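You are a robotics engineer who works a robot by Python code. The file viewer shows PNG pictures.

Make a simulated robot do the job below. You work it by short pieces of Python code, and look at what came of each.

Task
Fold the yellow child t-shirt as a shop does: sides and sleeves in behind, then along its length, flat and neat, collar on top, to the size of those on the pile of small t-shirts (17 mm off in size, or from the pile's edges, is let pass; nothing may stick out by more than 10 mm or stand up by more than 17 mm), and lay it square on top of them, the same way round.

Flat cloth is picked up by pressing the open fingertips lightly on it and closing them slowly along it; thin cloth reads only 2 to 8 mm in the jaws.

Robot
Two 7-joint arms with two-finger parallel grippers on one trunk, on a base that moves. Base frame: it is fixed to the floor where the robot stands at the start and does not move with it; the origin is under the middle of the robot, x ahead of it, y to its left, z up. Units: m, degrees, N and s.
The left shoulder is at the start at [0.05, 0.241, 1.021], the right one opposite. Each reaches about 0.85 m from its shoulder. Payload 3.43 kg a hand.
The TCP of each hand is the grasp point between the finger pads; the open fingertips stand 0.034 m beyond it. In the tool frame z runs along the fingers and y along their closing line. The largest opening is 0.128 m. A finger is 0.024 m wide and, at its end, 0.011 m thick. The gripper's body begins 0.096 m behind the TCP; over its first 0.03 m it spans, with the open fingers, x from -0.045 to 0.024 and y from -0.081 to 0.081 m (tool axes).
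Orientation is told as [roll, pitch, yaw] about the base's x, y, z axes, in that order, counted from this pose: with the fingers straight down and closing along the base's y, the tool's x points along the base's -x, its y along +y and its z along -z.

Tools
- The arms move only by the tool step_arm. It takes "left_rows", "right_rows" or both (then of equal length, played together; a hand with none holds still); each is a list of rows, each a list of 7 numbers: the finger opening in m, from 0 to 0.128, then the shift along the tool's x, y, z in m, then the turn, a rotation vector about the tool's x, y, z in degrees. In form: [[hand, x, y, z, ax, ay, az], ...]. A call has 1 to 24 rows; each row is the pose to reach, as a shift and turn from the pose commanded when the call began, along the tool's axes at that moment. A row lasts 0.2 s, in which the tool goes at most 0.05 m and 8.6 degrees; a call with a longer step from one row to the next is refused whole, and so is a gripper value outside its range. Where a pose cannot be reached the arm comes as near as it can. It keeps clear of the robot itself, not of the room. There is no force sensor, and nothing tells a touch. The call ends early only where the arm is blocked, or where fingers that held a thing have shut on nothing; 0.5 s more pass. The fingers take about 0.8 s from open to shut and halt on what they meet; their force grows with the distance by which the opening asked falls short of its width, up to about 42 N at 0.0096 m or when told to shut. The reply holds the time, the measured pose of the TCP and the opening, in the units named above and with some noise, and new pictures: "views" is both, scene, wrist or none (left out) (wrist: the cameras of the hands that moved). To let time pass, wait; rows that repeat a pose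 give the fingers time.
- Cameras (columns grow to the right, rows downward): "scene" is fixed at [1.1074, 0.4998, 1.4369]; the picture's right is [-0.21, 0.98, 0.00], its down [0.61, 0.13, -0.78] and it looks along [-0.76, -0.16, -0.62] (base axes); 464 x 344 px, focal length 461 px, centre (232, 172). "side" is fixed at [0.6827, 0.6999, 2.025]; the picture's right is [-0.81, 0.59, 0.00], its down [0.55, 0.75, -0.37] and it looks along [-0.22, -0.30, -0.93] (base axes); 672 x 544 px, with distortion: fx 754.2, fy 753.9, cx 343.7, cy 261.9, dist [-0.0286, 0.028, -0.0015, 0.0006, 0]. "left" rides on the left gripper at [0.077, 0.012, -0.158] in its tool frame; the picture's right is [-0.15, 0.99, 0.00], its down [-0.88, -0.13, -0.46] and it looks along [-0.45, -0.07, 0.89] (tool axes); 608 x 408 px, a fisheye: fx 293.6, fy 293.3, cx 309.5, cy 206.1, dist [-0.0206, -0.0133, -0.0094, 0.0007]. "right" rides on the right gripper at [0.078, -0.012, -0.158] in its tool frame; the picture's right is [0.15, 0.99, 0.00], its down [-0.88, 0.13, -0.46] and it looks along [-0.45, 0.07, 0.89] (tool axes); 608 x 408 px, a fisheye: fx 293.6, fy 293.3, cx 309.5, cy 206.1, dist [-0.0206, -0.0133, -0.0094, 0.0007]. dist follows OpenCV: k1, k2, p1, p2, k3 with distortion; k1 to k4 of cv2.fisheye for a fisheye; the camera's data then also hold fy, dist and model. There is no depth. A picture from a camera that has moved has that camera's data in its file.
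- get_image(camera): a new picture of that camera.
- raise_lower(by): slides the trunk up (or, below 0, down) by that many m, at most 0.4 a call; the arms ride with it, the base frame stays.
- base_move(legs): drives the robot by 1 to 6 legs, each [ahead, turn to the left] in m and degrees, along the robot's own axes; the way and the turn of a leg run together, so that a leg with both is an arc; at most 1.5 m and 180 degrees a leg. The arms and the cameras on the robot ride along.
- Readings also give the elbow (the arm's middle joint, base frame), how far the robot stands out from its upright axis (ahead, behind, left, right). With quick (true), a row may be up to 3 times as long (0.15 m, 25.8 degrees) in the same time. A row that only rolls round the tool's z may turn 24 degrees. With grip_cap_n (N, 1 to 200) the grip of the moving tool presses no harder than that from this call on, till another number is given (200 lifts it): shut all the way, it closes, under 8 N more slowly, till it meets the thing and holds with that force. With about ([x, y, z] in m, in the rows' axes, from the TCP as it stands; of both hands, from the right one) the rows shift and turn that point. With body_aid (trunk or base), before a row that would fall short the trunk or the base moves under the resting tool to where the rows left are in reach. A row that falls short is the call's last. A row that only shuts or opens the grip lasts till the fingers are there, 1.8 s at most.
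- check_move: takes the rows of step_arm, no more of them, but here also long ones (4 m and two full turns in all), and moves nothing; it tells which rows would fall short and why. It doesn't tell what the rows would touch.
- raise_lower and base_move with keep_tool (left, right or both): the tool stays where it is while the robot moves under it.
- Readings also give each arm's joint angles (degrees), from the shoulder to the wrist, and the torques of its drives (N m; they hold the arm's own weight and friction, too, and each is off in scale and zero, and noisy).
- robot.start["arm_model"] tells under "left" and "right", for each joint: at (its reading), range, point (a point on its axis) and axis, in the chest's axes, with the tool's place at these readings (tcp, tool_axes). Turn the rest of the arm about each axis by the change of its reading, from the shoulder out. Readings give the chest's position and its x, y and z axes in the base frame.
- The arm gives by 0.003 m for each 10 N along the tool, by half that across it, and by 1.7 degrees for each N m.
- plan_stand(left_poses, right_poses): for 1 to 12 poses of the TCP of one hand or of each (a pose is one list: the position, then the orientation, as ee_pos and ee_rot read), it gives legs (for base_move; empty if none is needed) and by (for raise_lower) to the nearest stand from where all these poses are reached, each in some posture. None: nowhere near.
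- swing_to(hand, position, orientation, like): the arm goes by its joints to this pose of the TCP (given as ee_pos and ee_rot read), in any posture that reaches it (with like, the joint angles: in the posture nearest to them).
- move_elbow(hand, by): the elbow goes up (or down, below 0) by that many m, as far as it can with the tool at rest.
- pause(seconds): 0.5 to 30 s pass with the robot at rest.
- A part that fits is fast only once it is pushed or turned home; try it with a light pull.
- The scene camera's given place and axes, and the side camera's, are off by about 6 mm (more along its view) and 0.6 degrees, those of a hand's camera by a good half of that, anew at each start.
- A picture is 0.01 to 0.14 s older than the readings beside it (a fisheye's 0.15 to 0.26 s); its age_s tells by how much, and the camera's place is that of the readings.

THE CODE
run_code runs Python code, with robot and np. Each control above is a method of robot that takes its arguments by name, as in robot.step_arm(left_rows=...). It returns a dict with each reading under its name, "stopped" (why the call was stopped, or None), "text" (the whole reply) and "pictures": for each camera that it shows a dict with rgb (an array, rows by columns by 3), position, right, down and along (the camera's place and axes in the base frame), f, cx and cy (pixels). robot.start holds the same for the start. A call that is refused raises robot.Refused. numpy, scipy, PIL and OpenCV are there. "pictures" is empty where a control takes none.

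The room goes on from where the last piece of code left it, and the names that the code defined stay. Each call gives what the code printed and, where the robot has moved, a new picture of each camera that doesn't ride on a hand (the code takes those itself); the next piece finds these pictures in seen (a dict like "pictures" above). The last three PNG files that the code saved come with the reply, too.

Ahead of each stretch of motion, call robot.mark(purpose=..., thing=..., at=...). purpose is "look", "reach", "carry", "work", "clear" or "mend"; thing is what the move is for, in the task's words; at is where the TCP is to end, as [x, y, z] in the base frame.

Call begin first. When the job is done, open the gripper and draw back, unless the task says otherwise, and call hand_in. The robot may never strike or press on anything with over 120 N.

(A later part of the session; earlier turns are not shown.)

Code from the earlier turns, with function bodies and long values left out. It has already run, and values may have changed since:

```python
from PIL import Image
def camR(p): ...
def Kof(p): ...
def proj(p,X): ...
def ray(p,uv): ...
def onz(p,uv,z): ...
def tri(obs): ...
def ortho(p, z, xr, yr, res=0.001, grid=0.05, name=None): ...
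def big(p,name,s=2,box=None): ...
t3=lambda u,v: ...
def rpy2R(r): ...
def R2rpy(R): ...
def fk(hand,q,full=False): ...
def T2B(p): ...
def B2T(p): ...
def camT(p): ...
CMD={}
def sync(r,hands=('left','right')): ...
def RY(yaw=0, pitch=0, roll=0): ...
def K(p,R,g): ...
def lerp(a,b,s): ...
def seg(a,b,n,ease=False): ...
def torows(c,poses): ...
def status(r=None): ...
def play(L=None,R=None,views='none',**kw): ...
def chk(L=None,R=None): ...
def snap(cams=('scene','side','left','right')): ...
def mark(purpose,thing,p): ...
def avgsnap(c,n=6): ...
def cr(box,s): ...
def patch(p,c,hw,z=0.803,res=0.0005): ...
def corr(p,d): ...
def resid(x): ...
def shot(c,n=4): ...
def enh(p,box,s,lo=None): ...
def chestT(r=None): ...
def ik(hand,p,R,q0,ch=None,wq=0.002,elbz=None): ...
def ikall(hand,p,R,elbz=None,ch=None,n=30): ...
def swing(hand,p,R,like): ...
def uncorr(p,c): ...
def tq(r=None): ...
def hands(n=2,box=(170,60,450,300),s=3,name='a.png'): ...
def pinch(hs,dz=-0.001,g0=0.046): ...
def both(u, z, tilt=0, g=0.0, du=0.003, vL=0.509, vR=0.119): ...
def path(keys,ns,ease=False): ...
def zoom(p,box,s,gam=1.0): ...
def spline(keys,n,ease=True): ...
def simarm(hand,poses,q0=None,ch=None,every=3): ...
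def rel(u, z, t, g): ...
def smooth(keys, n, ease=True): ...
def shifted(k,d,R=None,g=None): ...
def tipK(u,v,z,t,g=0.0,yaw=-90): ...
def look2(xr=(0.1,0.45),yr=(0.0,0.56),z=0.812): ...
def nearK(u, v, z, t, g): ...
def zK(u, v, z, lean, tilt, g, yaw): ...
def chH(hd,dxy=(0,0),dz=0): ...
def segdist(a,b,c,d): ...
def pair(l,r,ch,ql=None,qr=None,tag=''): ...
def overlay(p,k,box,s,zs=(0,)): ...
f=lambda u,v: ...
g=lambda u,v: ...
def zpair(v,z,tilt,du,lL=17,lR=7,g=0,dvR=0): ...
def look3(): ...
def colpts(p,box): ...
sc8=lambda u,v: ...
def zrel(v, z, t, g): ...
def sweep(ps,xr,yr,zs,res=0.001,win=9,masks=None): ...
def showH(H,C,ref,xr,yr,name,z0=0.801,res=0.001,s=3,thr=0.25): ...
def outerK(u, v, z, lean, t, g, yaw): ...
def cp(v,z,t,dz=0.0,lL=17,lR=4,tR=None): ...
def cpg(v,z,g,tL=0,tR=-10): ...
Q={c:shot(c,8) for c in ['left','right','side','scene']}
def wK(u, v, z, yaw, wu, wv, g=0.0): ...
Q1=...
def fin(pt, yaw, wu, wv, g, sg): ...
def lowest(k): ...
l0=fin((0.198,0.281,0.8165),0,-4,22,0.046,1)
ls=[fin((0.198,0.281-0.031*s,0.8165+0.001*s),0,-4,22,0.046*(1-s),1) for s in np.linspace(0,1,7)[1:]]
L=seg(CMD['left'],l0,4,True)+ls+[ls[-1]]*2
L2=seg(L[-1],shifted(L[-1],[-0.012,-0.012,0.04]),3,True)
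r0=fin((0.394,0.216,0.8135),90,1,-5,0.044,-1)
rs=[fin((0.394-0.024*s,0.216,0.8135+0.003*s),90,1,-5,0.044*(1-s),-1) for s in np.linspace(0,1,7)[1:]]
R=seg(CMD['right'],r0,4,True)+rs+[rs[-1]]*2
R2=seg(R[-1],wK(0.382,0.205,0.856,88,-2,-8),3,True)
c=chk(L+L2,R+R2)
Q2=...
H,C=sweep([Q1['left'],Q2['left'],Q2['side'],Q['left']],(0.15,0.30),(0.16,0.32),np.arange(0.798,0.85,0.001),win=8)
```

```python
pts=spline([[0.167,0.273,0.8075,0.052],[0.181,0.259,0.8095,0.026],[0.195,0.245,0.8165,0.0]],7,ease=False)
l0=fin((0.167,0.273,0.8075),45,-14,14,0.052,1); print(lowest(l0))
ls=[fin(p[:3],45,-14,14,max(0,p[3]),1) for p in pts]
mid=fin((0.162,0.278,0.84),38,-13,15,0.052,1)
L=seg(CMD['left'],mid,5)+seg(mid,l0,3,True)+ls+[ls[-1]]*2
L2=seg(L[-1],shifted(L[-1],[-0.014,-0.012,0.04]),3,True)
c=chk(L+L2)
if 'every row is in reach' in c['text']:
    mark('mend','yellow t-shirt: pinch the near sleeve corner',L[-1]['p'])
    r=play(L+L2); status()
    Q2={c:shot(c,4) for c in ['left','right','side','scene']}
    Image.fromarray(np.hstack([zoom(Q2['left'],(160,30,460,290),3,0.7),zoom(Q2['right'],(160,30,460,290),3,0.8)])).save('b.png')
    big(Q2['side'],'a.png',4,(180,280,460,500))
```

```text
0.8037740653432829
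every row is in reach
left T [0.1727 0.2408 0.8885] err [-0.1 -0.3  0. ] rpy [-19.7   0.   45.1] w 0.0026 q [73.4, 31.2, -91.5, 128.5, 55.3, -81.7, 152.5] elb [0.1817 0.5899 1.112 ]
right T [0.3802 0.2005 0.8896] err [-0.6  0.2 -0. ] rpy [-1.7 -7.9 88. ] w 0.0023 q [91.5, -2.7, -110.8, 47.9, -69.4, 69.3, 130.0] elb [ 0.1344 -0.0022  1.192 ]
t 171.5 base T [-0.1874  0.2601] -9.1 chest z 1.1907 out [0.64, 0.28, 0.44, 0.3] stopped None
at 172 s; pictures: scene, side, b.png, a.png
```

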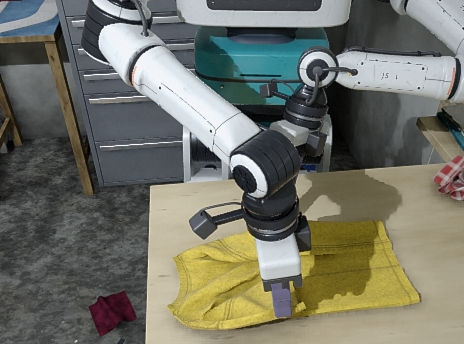

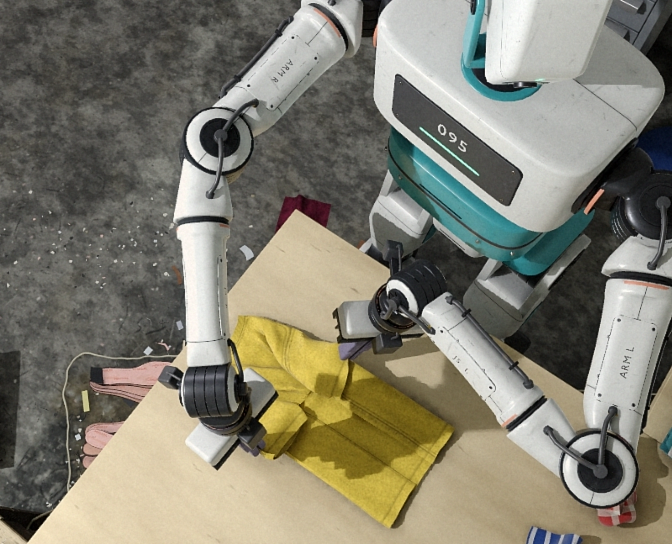

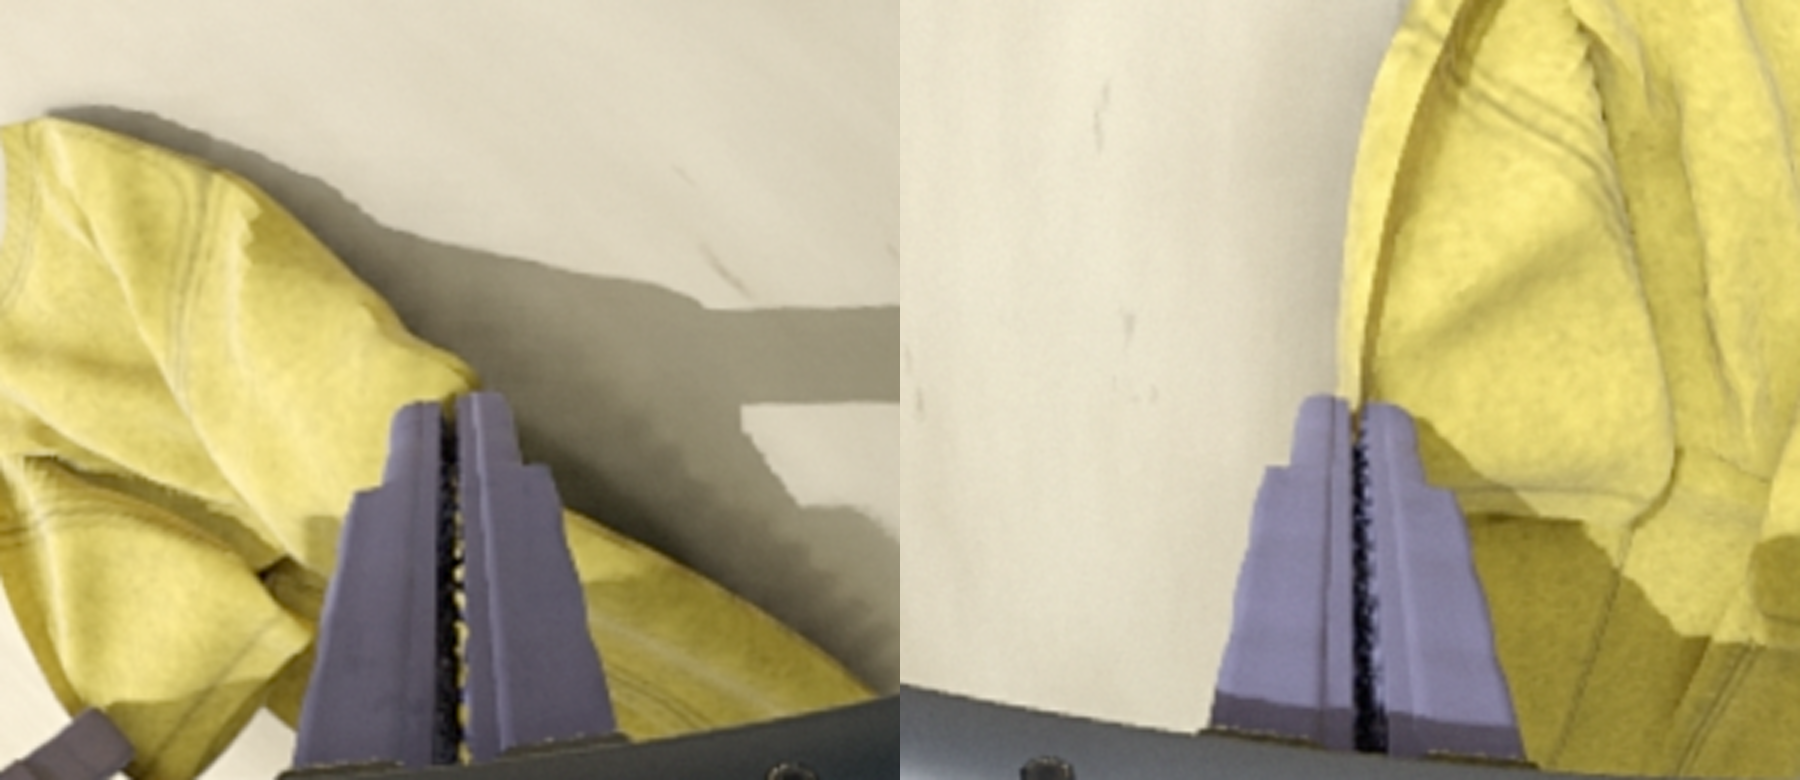

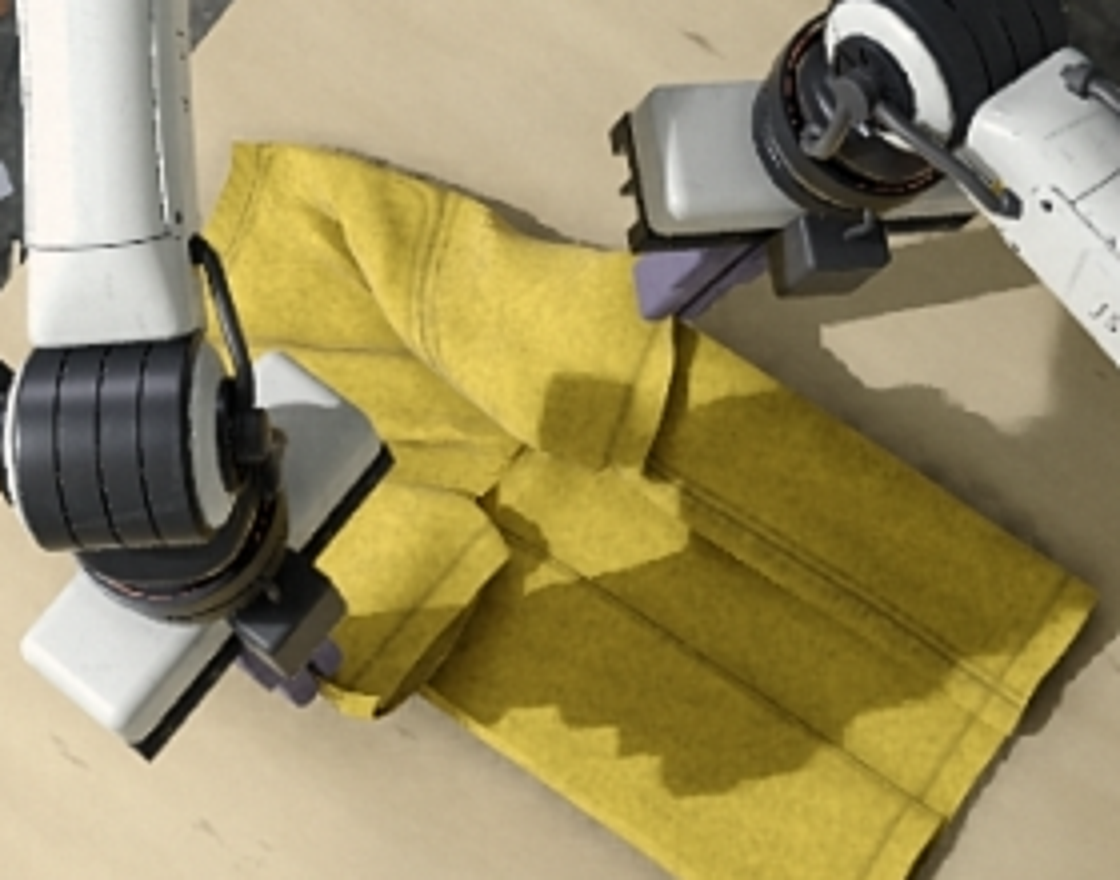

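```python
a=fin((0.192,0.243,0.819),45,-14,14,0.0,1)
b=fin((0.172,0.263,0.815),45,-14,14,0.04,1)
c_=fin((0.160,0.272,0.845),45,-14,14,0.055,1)
L=seg(CMD['left'],a,3,True)+seg(a,b,3)+seg(b,c_,2,True)
mark('mend','yellow t-shirt: let the caught body edge go',c_['p'])
r=play(L); status()
Q2={c:shot(c,6) for c in ['left','right','side','scene']}
Image.fromarray(np.hstack([zoom(Q2['left'],(160,30,460,290),3,0.7),zoom(Q2['right'],(160,30,460,290),3,0.8)])).save('b.png')
big(Q2['side'],'a.png',4,(180,280,460,500))
a=ortho(Q2['left'],0.825,(0.13,0.30),(0.14,0.32),res=0.0002,grid=0.01); b=ortho(Q2['side'],0.825,(0.13,0.30),(0.14,0.32),res=0.0002,grid=0.01)
Image.fromarray(np.hstack([(255*(a/255.)**0.7).astype(np.uint8),b])).save('c.png')
```

```text
left T [0.1696 0.2625 0.8871] err [-0.5  0.6  0.8] rpy [-19.7   0.1  45.1] w 0.0554 q [72.9, 35.8, -91.8, 131.8, 54.6, -80.7, 151.4] elb [0.173 0.614 1.113]
right T [0.3802 0.2004 0.8896] err [-0.6  0.1 -0. ] rpy [-1.7 -7.9 88. ] w 0.0023 q [91.5, -2.7, -110.8, 47.9, -69.4, 69.3, 130.0] elb [ 0.1344 -0.0022  1.192 ]
t 173.7 base T [-0.1874  0.2601] -9.1 chest z 1.1908 out [0.64, 0.28, 0.46, 0.3] stopped None
at 174 s; pictures: scene, side, b.png, a.png, c.png
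```

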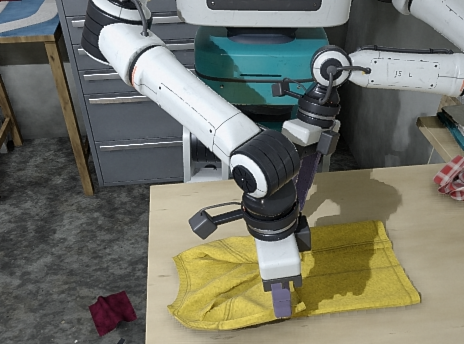

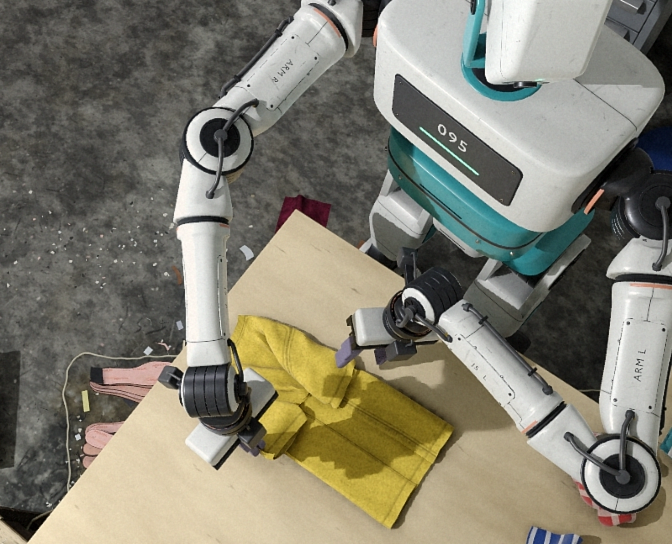

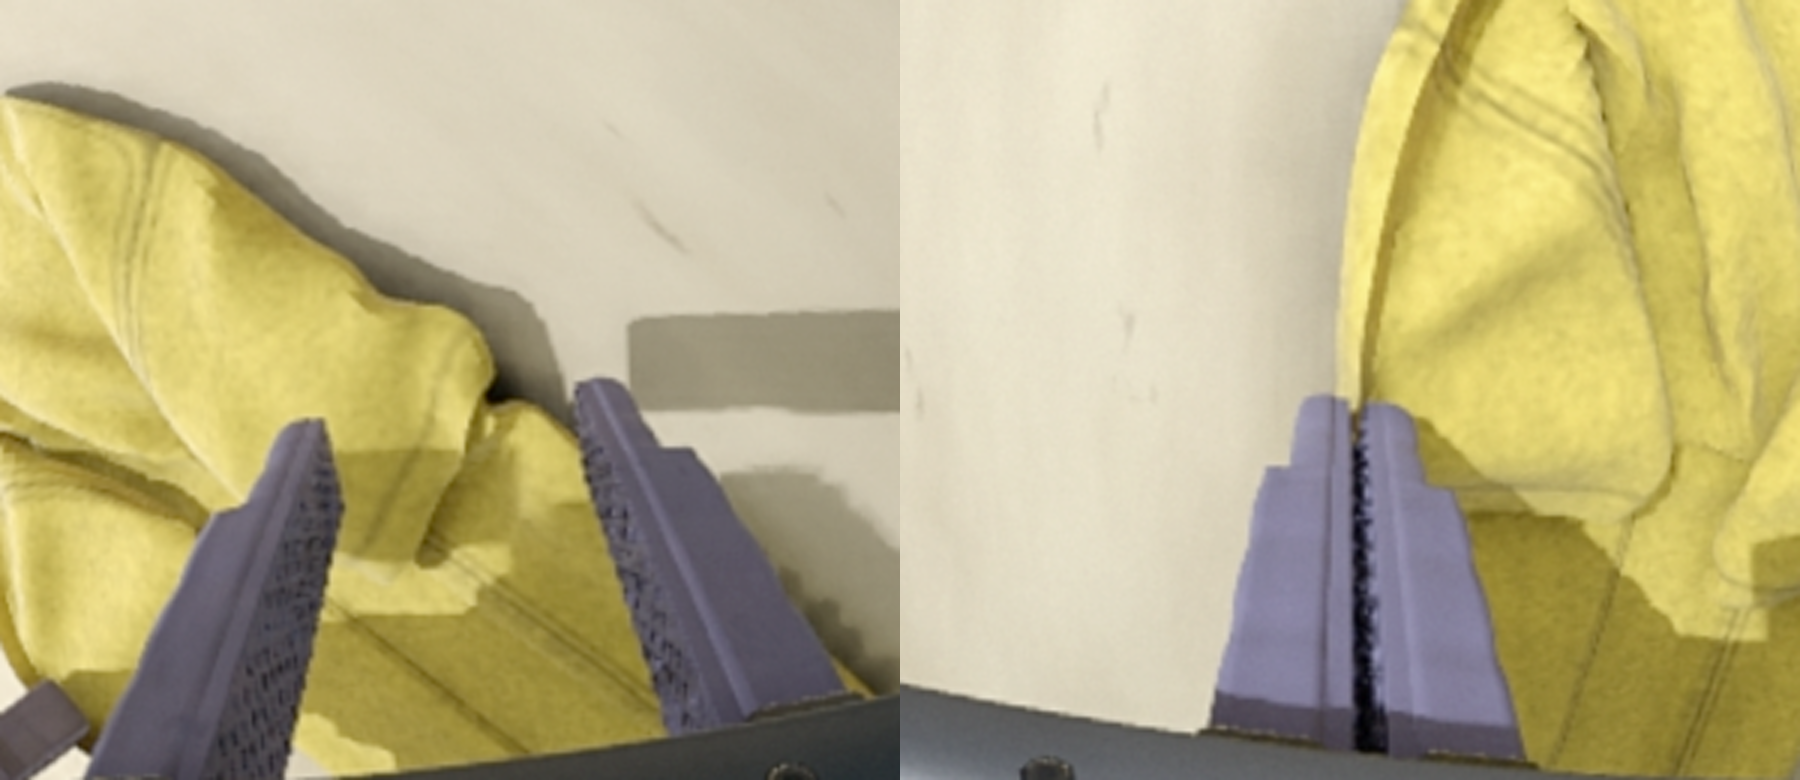

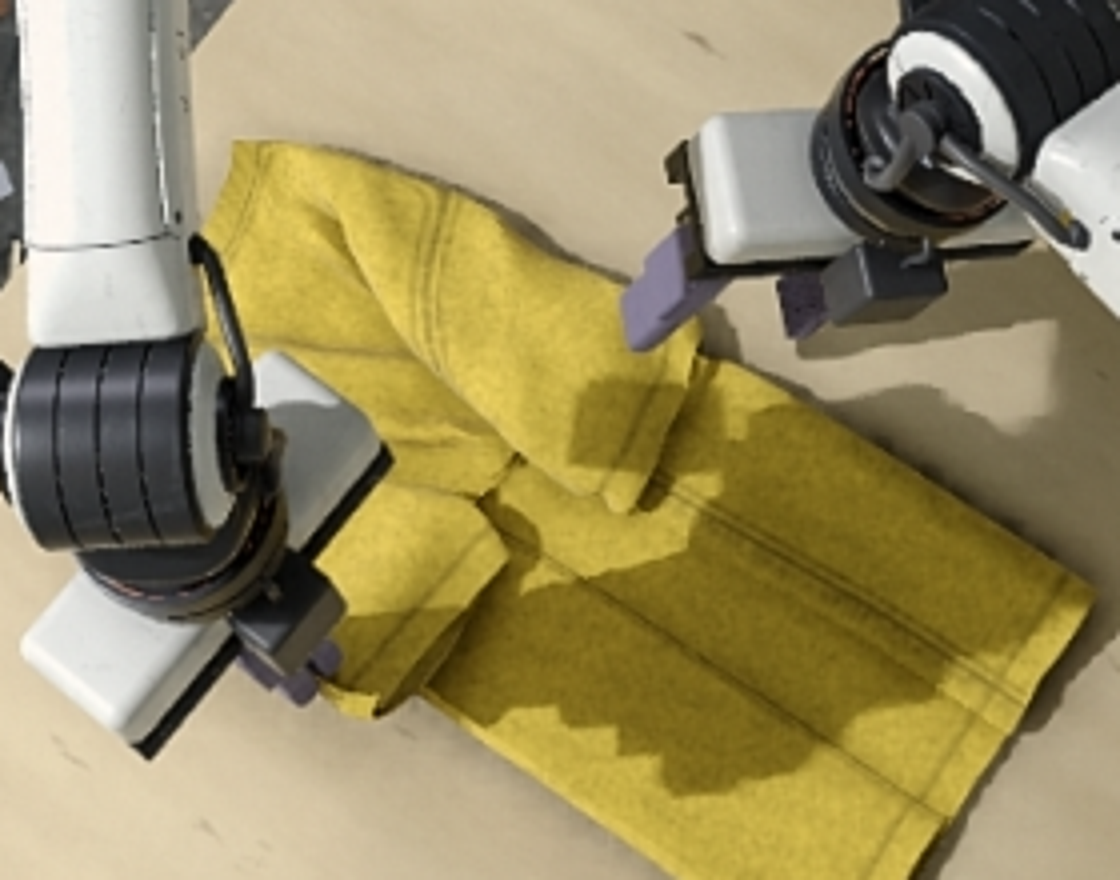

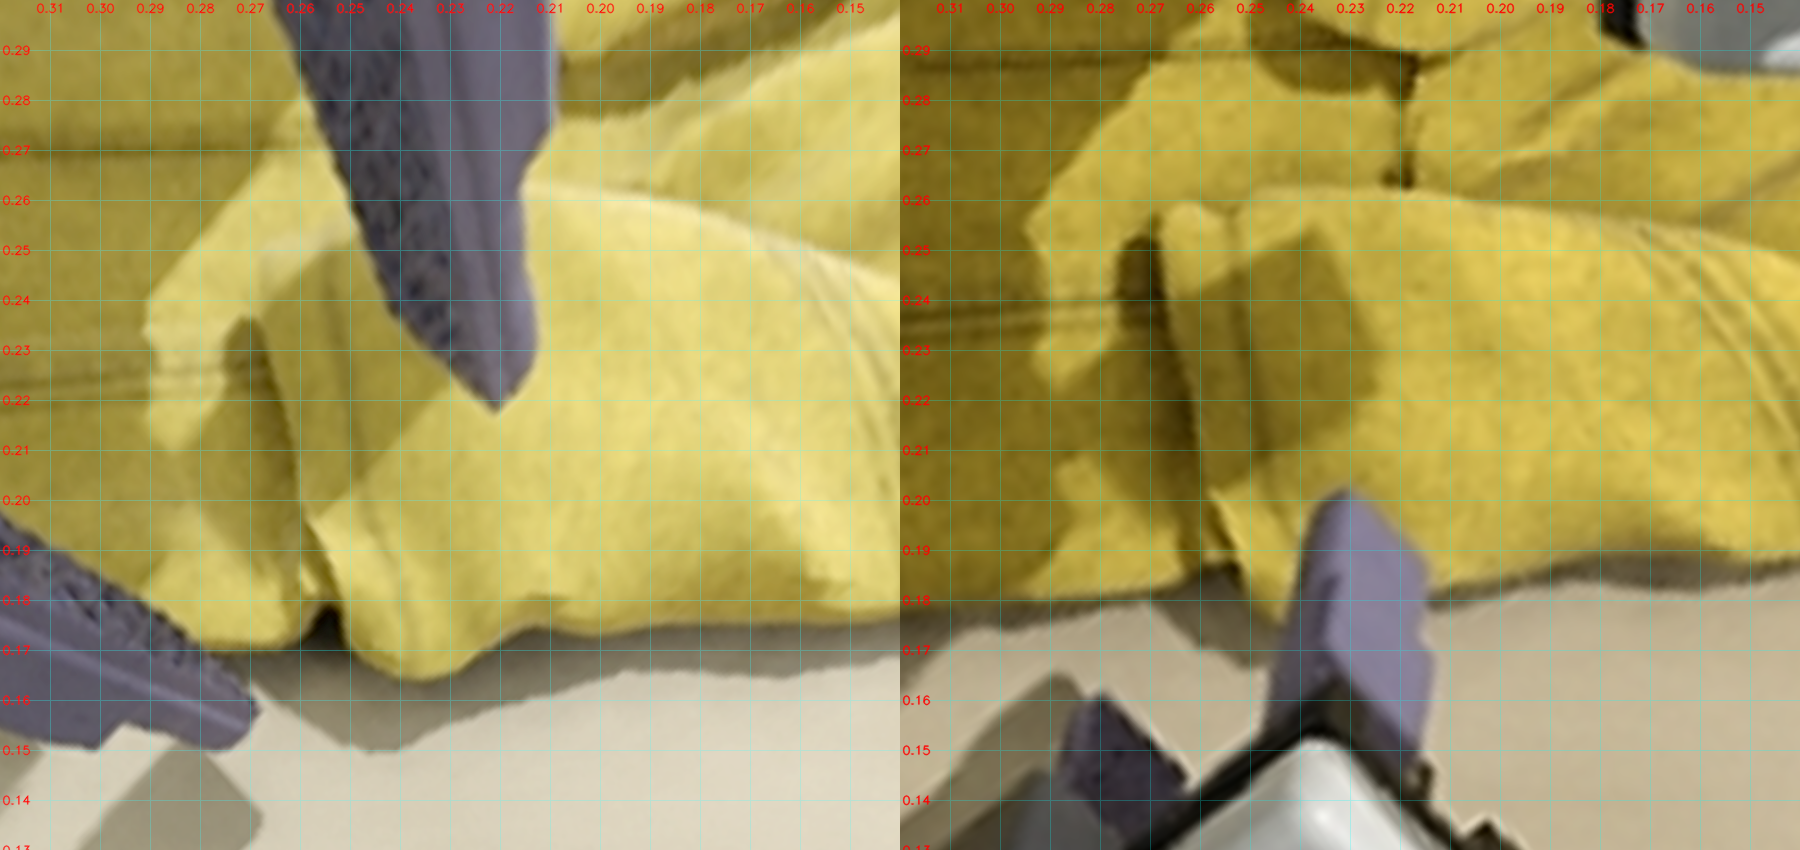

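```python
o=dict(yaw=58,wu=-4,wv=6)
l0=fin((0.158,0.245,0.8125),o['yaw'],o['wu'],o['wv'],0.054,1); print(lowest(l0))
pts=spline([[0.158,0.245,0.8125,0.054],[0.170,0.238,0.8145,0.027],[0.181,0.231,0.8175,0.0]],7,ease=False)
ls=[fin(p[:3],o['yaw'],o['wu'],o['wv'],max(0,p[3]),1) for p in pts]
mid=fin((0.158,0.248,0.838),56,-6,7,0.054,1)
L=seg(CMD['left'],mid,3)+seg(mid,l0,2,True)+ls+[ls[-1]]*2
L2=seg(L[-1],shifted(L[-1],[-0.012,-0.008,0.033]),3,True)
c=chk(L+L2)
if 'every row is in reach' in c['text']:
    mark('mend','yellow t-shirt: pinch the near sleeve corner',L[-1]['p'])
    r=play(L+L2); status()
    Q2={c:shot(c,4) for c in ['left','right','side','scene']}
    Image.fromarray(np.hstack([zoom(Q2['left'],(160,30,460,290),3,0.7),zoom(Q2['right'],(160,30,460,290),3,0.8)])).save('b.png')
    big(Q2['side'],'a.png',4,(180,280,460,500))
```

```text
0.8106215464304969
every row is in reach
left T [0.1662 0.2264 0.8846] err [-0.5 -0.2  0.4] rpy [-6.5  3.  57.9] w 0.0017 q [74.0, 23.3, -88.3, 116.8, 69.6, -87.4, 159.9] elb [0.1929 0.5481 1.111 ]
right T [0.3802 0.2004 0.8897] err [-0.6  0.1  0.1] rpy [-1.7 -7.9 88. ] w 0.0023 q [91.4, -2.7, -110.8, 47.8, -69.5, 69.3, 130.0] elb [ 0.1344 -0.0022  1.192 ]
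t 184.4 base T [-0.1874  0.2601] -9.1 chest z 1.1918 out [0.64, 0.28, 0.4, 0.3] stopped None
at 184 s; pictures: scene, side, b.png, a.png
```

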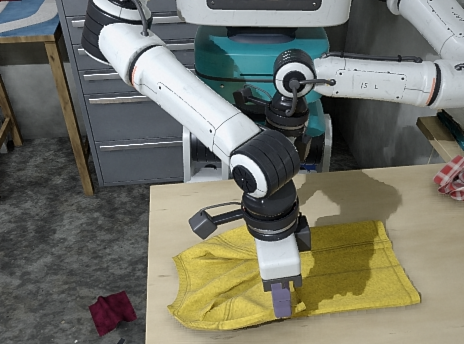

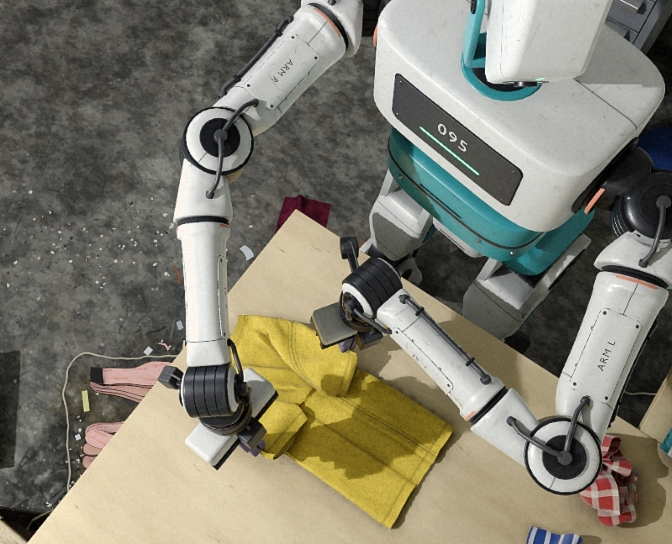

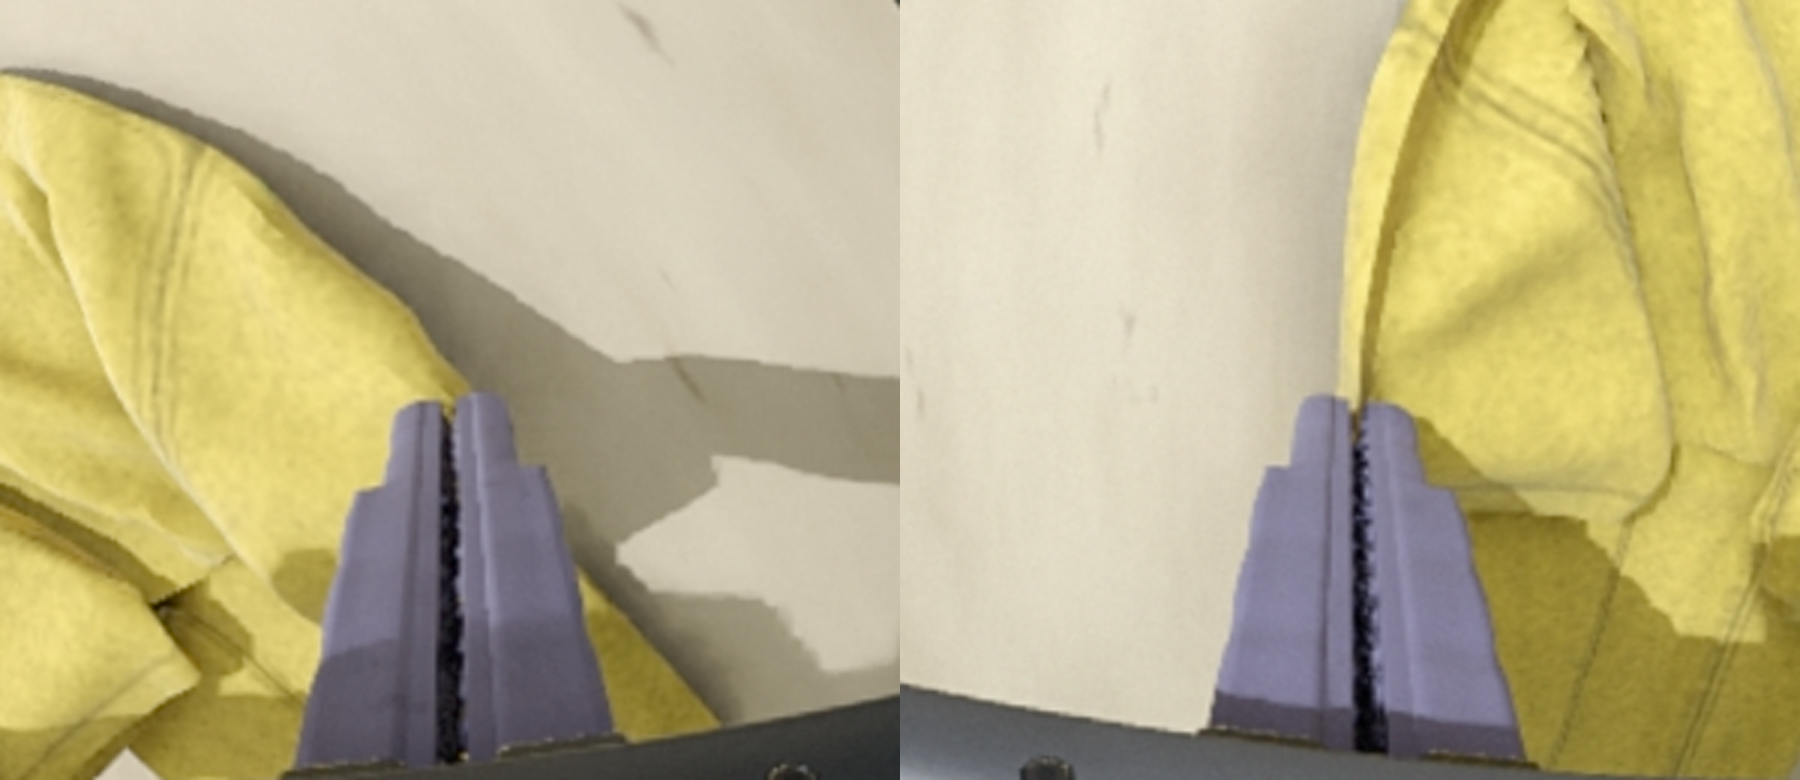

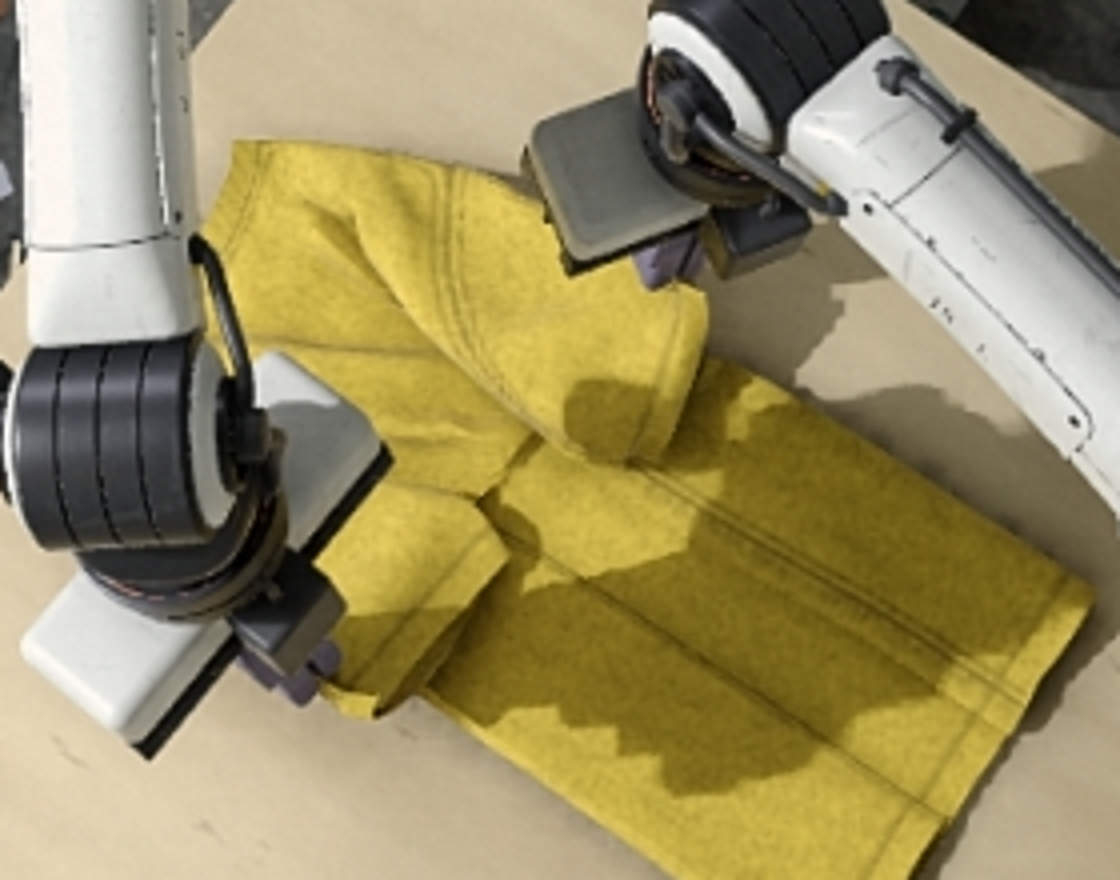

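```python
keys=[(wK(0.135,0.185,0.885,58,0,12),wK(0.415,0.17,0.888,82,-8,-15)),(wK(0.095,0.138,0.91,58,8,16),wK(0.455,0.128,0.91,72,-14,-24))]
L,R=path(keys,[4,4])
c=chk(L,R)
if 'every row is in reach' in c['text']:
    mark('mend','yellow t-shirt: draw the sleeves out',L[-1]['p'])
    r=play(L,R); status()
    Q2={c:shot(c,4) for c in ['left','right','side','scene']}
    Image.fromarray(np.hstack([zoom(Q2['left'],(0,0,608,408),1.5,0.8),zoom(Q2['right'],(0,0,608,408),1.5,0.9)])).save('b.png')
    big(Q2['side'],'a.png',4,(140,270,470,544))
    big(Q2['scene'],'c.png',4,(140,150,464,344))
```

```text
every row is in reach
left T [0.0991 0.1471 0.9423] err [-0.6 -0.2 -0.1] rpy [-1.7 18.  57.7] w 0.0017 q [72.6, 14.0, -78.9, 114.7, 80.3, -85.1, 164.6] elb [0.1965 0.4994 1.104 ]
right T [0.4466 0.1142 0.9403] err [-0.4 -0.1  0.2] rpy [ -6.3 -27.1  73.4] w 0.0023 q [90.9, 14.7, -102.4, 50.5, -64.0, 58.8, 128.1] elb [ 0.1159 -0.0941  1.192 ]
t 186.5 base T [-0.1874  0.2601] -9.1 chest z 1.1918 out [0.7, 0.28, 0.36, 0.37] stopped None
at 187 s; pictures: scene, side, b.png, a.png, c.png
```

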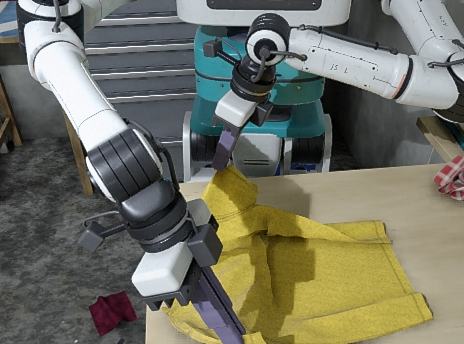

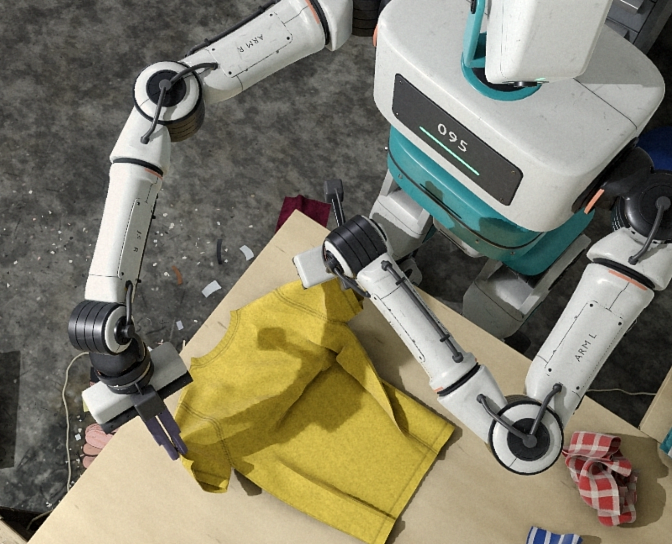

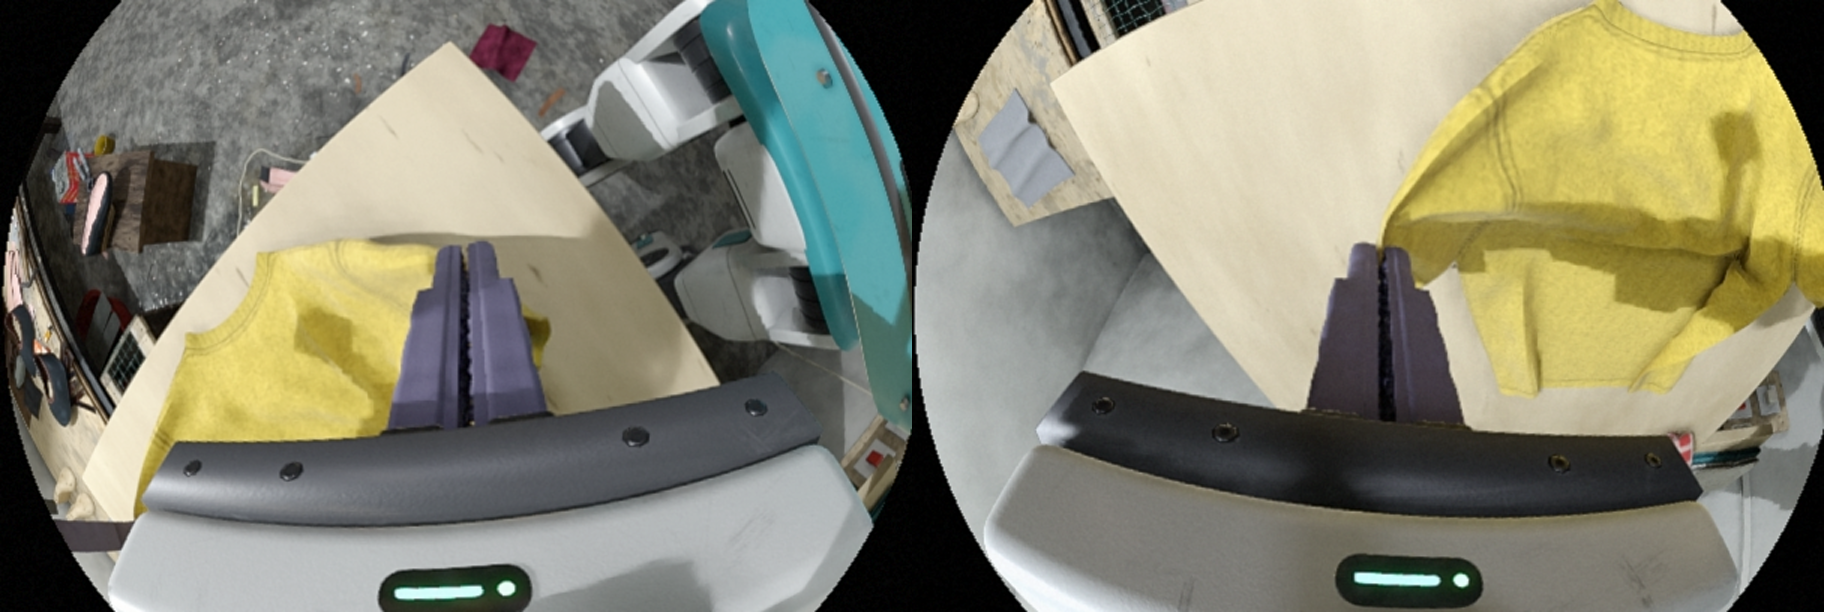

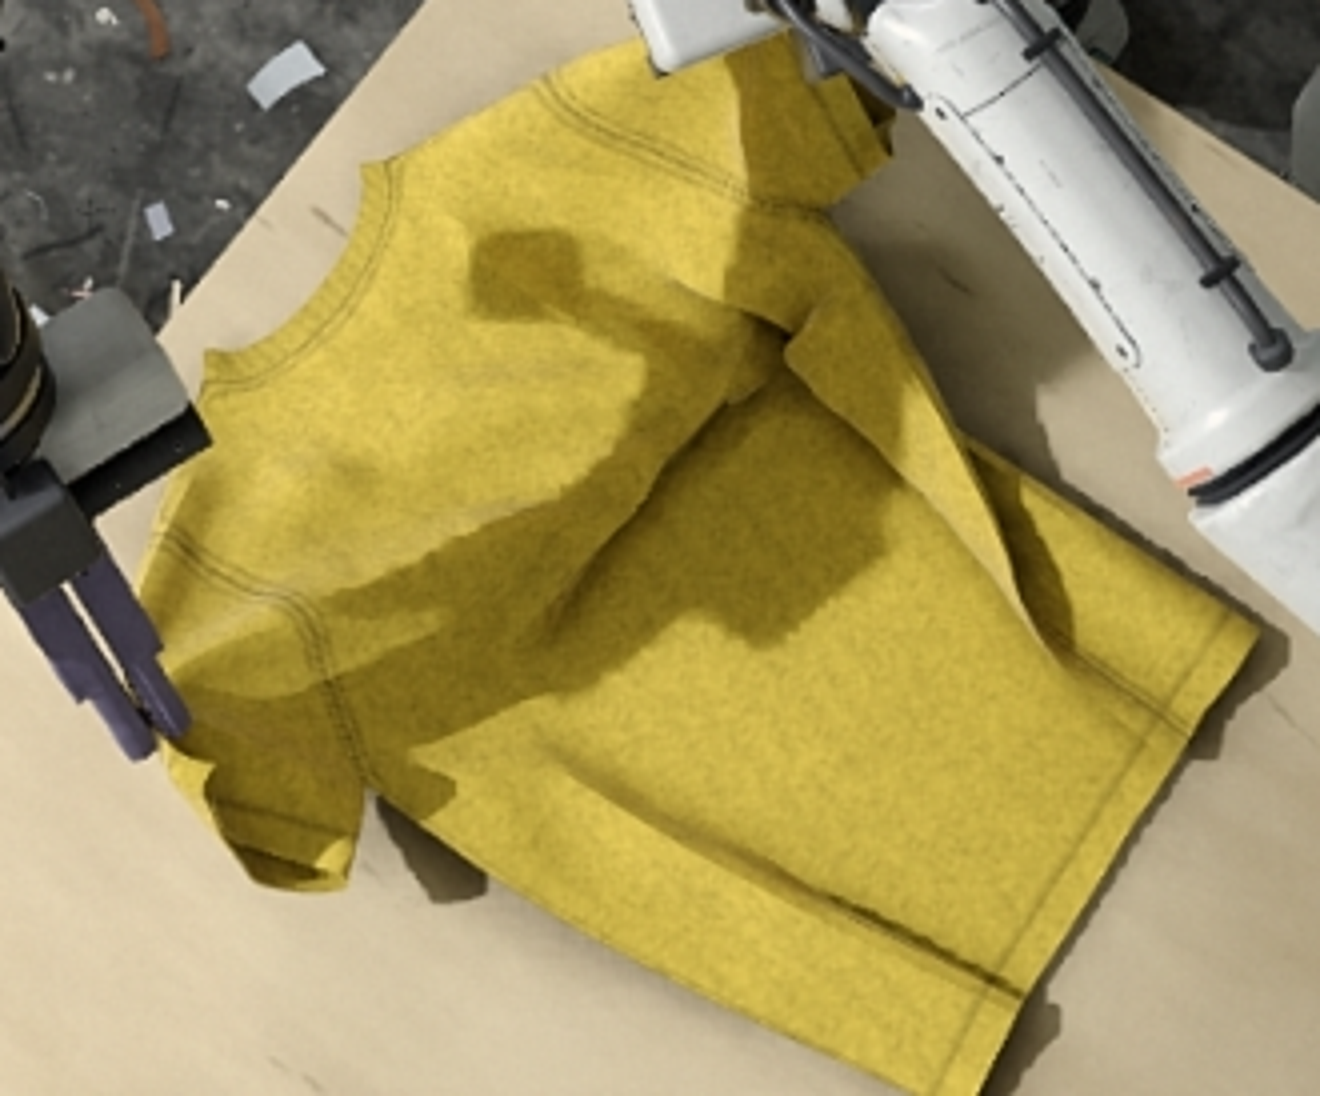

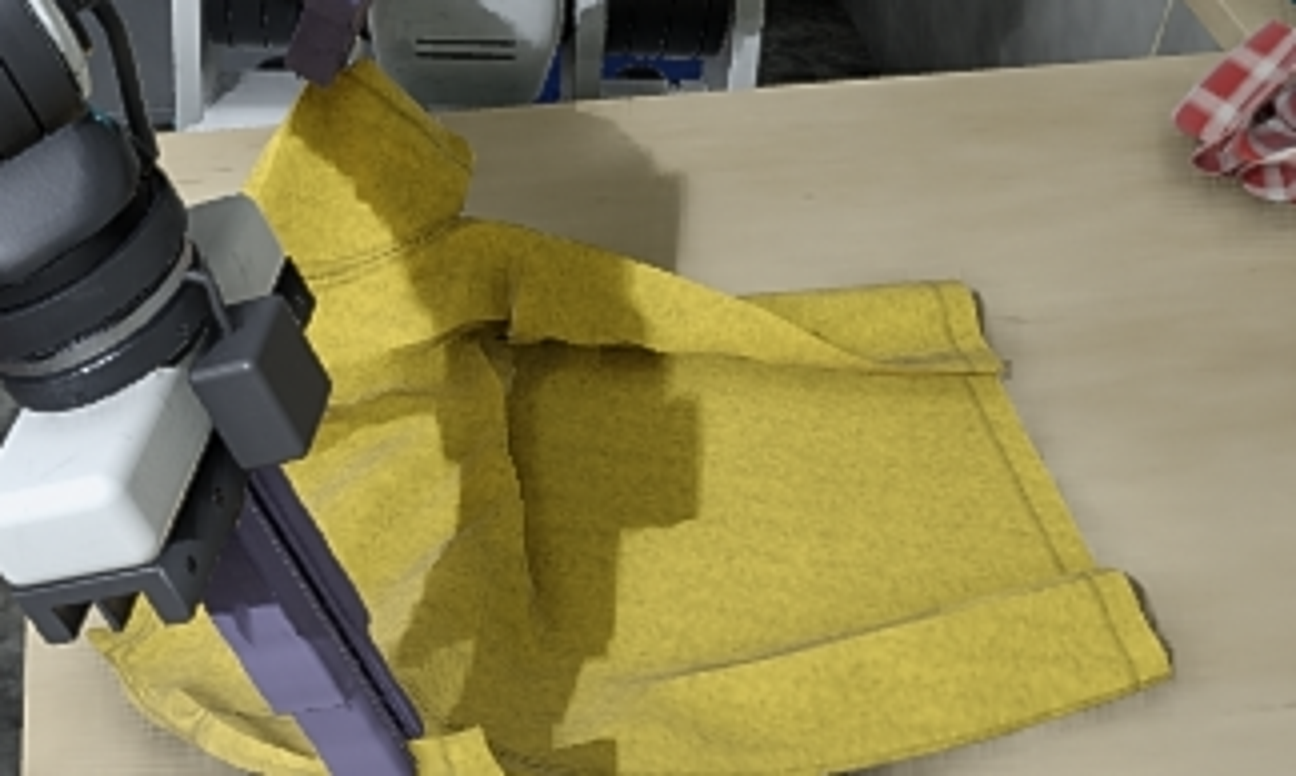

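```python
keys=[(wK(0.070,0.128,0.86,58,14,14),wK(0.478,0.122,0.86,70,-14,-20)),
      (wK(0.056,0.125,0.816,58,16,12),wK(0.490,0.120,0.816,68,-14,-14)),
      (wK(0.060,0.122,0.817,58,16,12,0.022),wK(0.484,0.122,0.817,68,-14,-14,0.022)),
      (wK(0.034,0.128,0.817,58,22,14,0.028),wK(0.512,0.112,0.817,68,-20,-16,0.028)),
      (wK(0.045,0.16,0.87,52,20,16,0.04),wK(0.50,0.11,0.87,72,-20,-14,0.04))]
L,R=path(keys,[2,3,2,3,2])
print([round(lowest(k),4) for k in L],[round(lowest(k),4) for k in R])
c=chk(L,R)
```

```text
[np.float64(0.8809), np.float64(0.8552), np.float64(0.8404), np.float64(0.8256), np.float64(0.8108), np.float64(0.8106), np.float64(0.8105), np.float64(0.8095), np.float64(0.8085), np.float64(0.8075), np.float64(0.8345), np.float64(0.8619)] [np.float64(0.8787), np.float64(0.854), np.float64(0.8396), np.float64(0.8252), np.float64(0.8108), np.float64(0.8106), np.float64(0.8103), np.float64(0.8093), np.float64(0.8082), np.float64(0.8072), np.float64(0.8328), np.float64(0.8583)]
right hand would fall short: row 5 (row 5: the arm is stretched; short by 0.006 m and 1.0 degrees; another posture of the arm reaches the last pose; with body_aid the robot looks for a place from which the rows are in reach)
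at 190 s; pictures: scene, side
```

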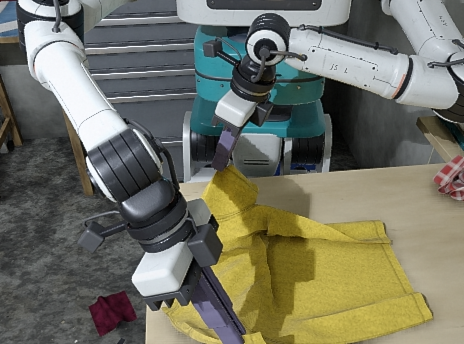

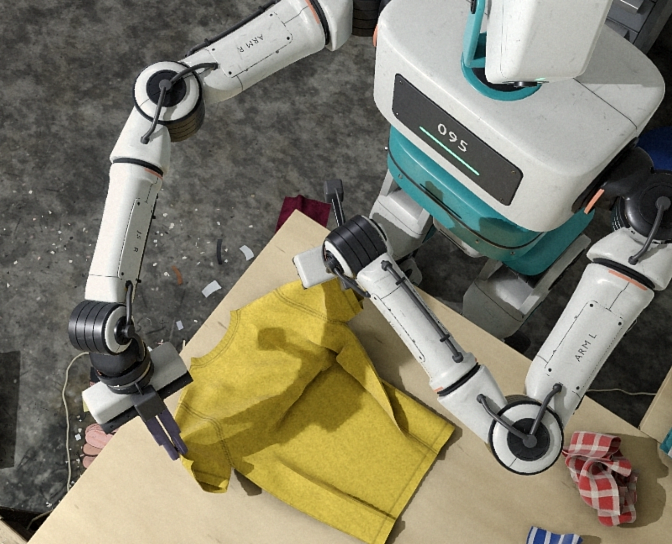

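```python
keys=[(wK(0.070,0.128,0.86,58,14,14),wK(0.478,0.122,0.86,70,-17,-20)),
      (wK(0.056,0.125,0.816,58,16,12),wK(0.490,0.120,0.817,68,-19,-16)),
      (wK(0.060,0.122,0.817,58,16,12,0.022),wK(0.484,0.122,0.818,68,-19,-16,0.022)),
      (wK(0.034,0.128,0.817,58,22,14,0.028),wK(0.510,0.112,0.818,68,-24,-16,0.028)),
      (wK(0.055,0.19,0.89,50,14,16,0.04),wK(0.47,0.10,0.89,74,-20,-12,0.04))]
L,R=path(keys,[2,3,2,3,3])
c=chk(L,R)
if 'every row is in reach' in c['text']:
    mark('mend','yellow t-shirt: lay the sleeves out flat',keys[1][0]['p'])
    r=play(L,R); status()
    Q2={c:shot(c,4) for c in ['left','right','side','scene']}
    Image.fromarray(np.hstack([zoom(Q2['left'],(0,0,608,408),1.5,0.8),zoom(Q2['right'],(0,0,608,408),1.5,0.9)])).save('b.png')
    ortho(Q2['side'],0.81,(-0.03,0.57),(-0.03,0.54),res=0.0005,grid=0.02,name='a.png')
    big(Q2['scene'],'c.png',4,(140,150,464,344))
```

```text
every row is in reach
left T [0.0633 0.1998 0.9222] err [0.2 0.5 0.5] rpy [ 0.2 21.4 50. ] w 0.0403 q [68.8, 24.0, -80.7, 124.8, 82.8, -81.5, 156.8] elb [0.1853 0.5538 1.089 ]
right T [0.4585 0.0923 0.9218] err [ 0.  -0.8  0.6] rpy [-16.5 -16.7  76.5] w 0.0403 q [95.2, 13.2, -113.2, 55.9, -73.0, 51.7, 136.5] elb [ 0.1176 -0.0862  1.211 ]
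t 195.5 base T [-0.1874  0.2601] -9.1 chest z 1.1913 out [0.7, 0.28, 0.41, 0.37] stopped None
at 195 s; pictures: scene, side, b.png, a.png, c.png
```

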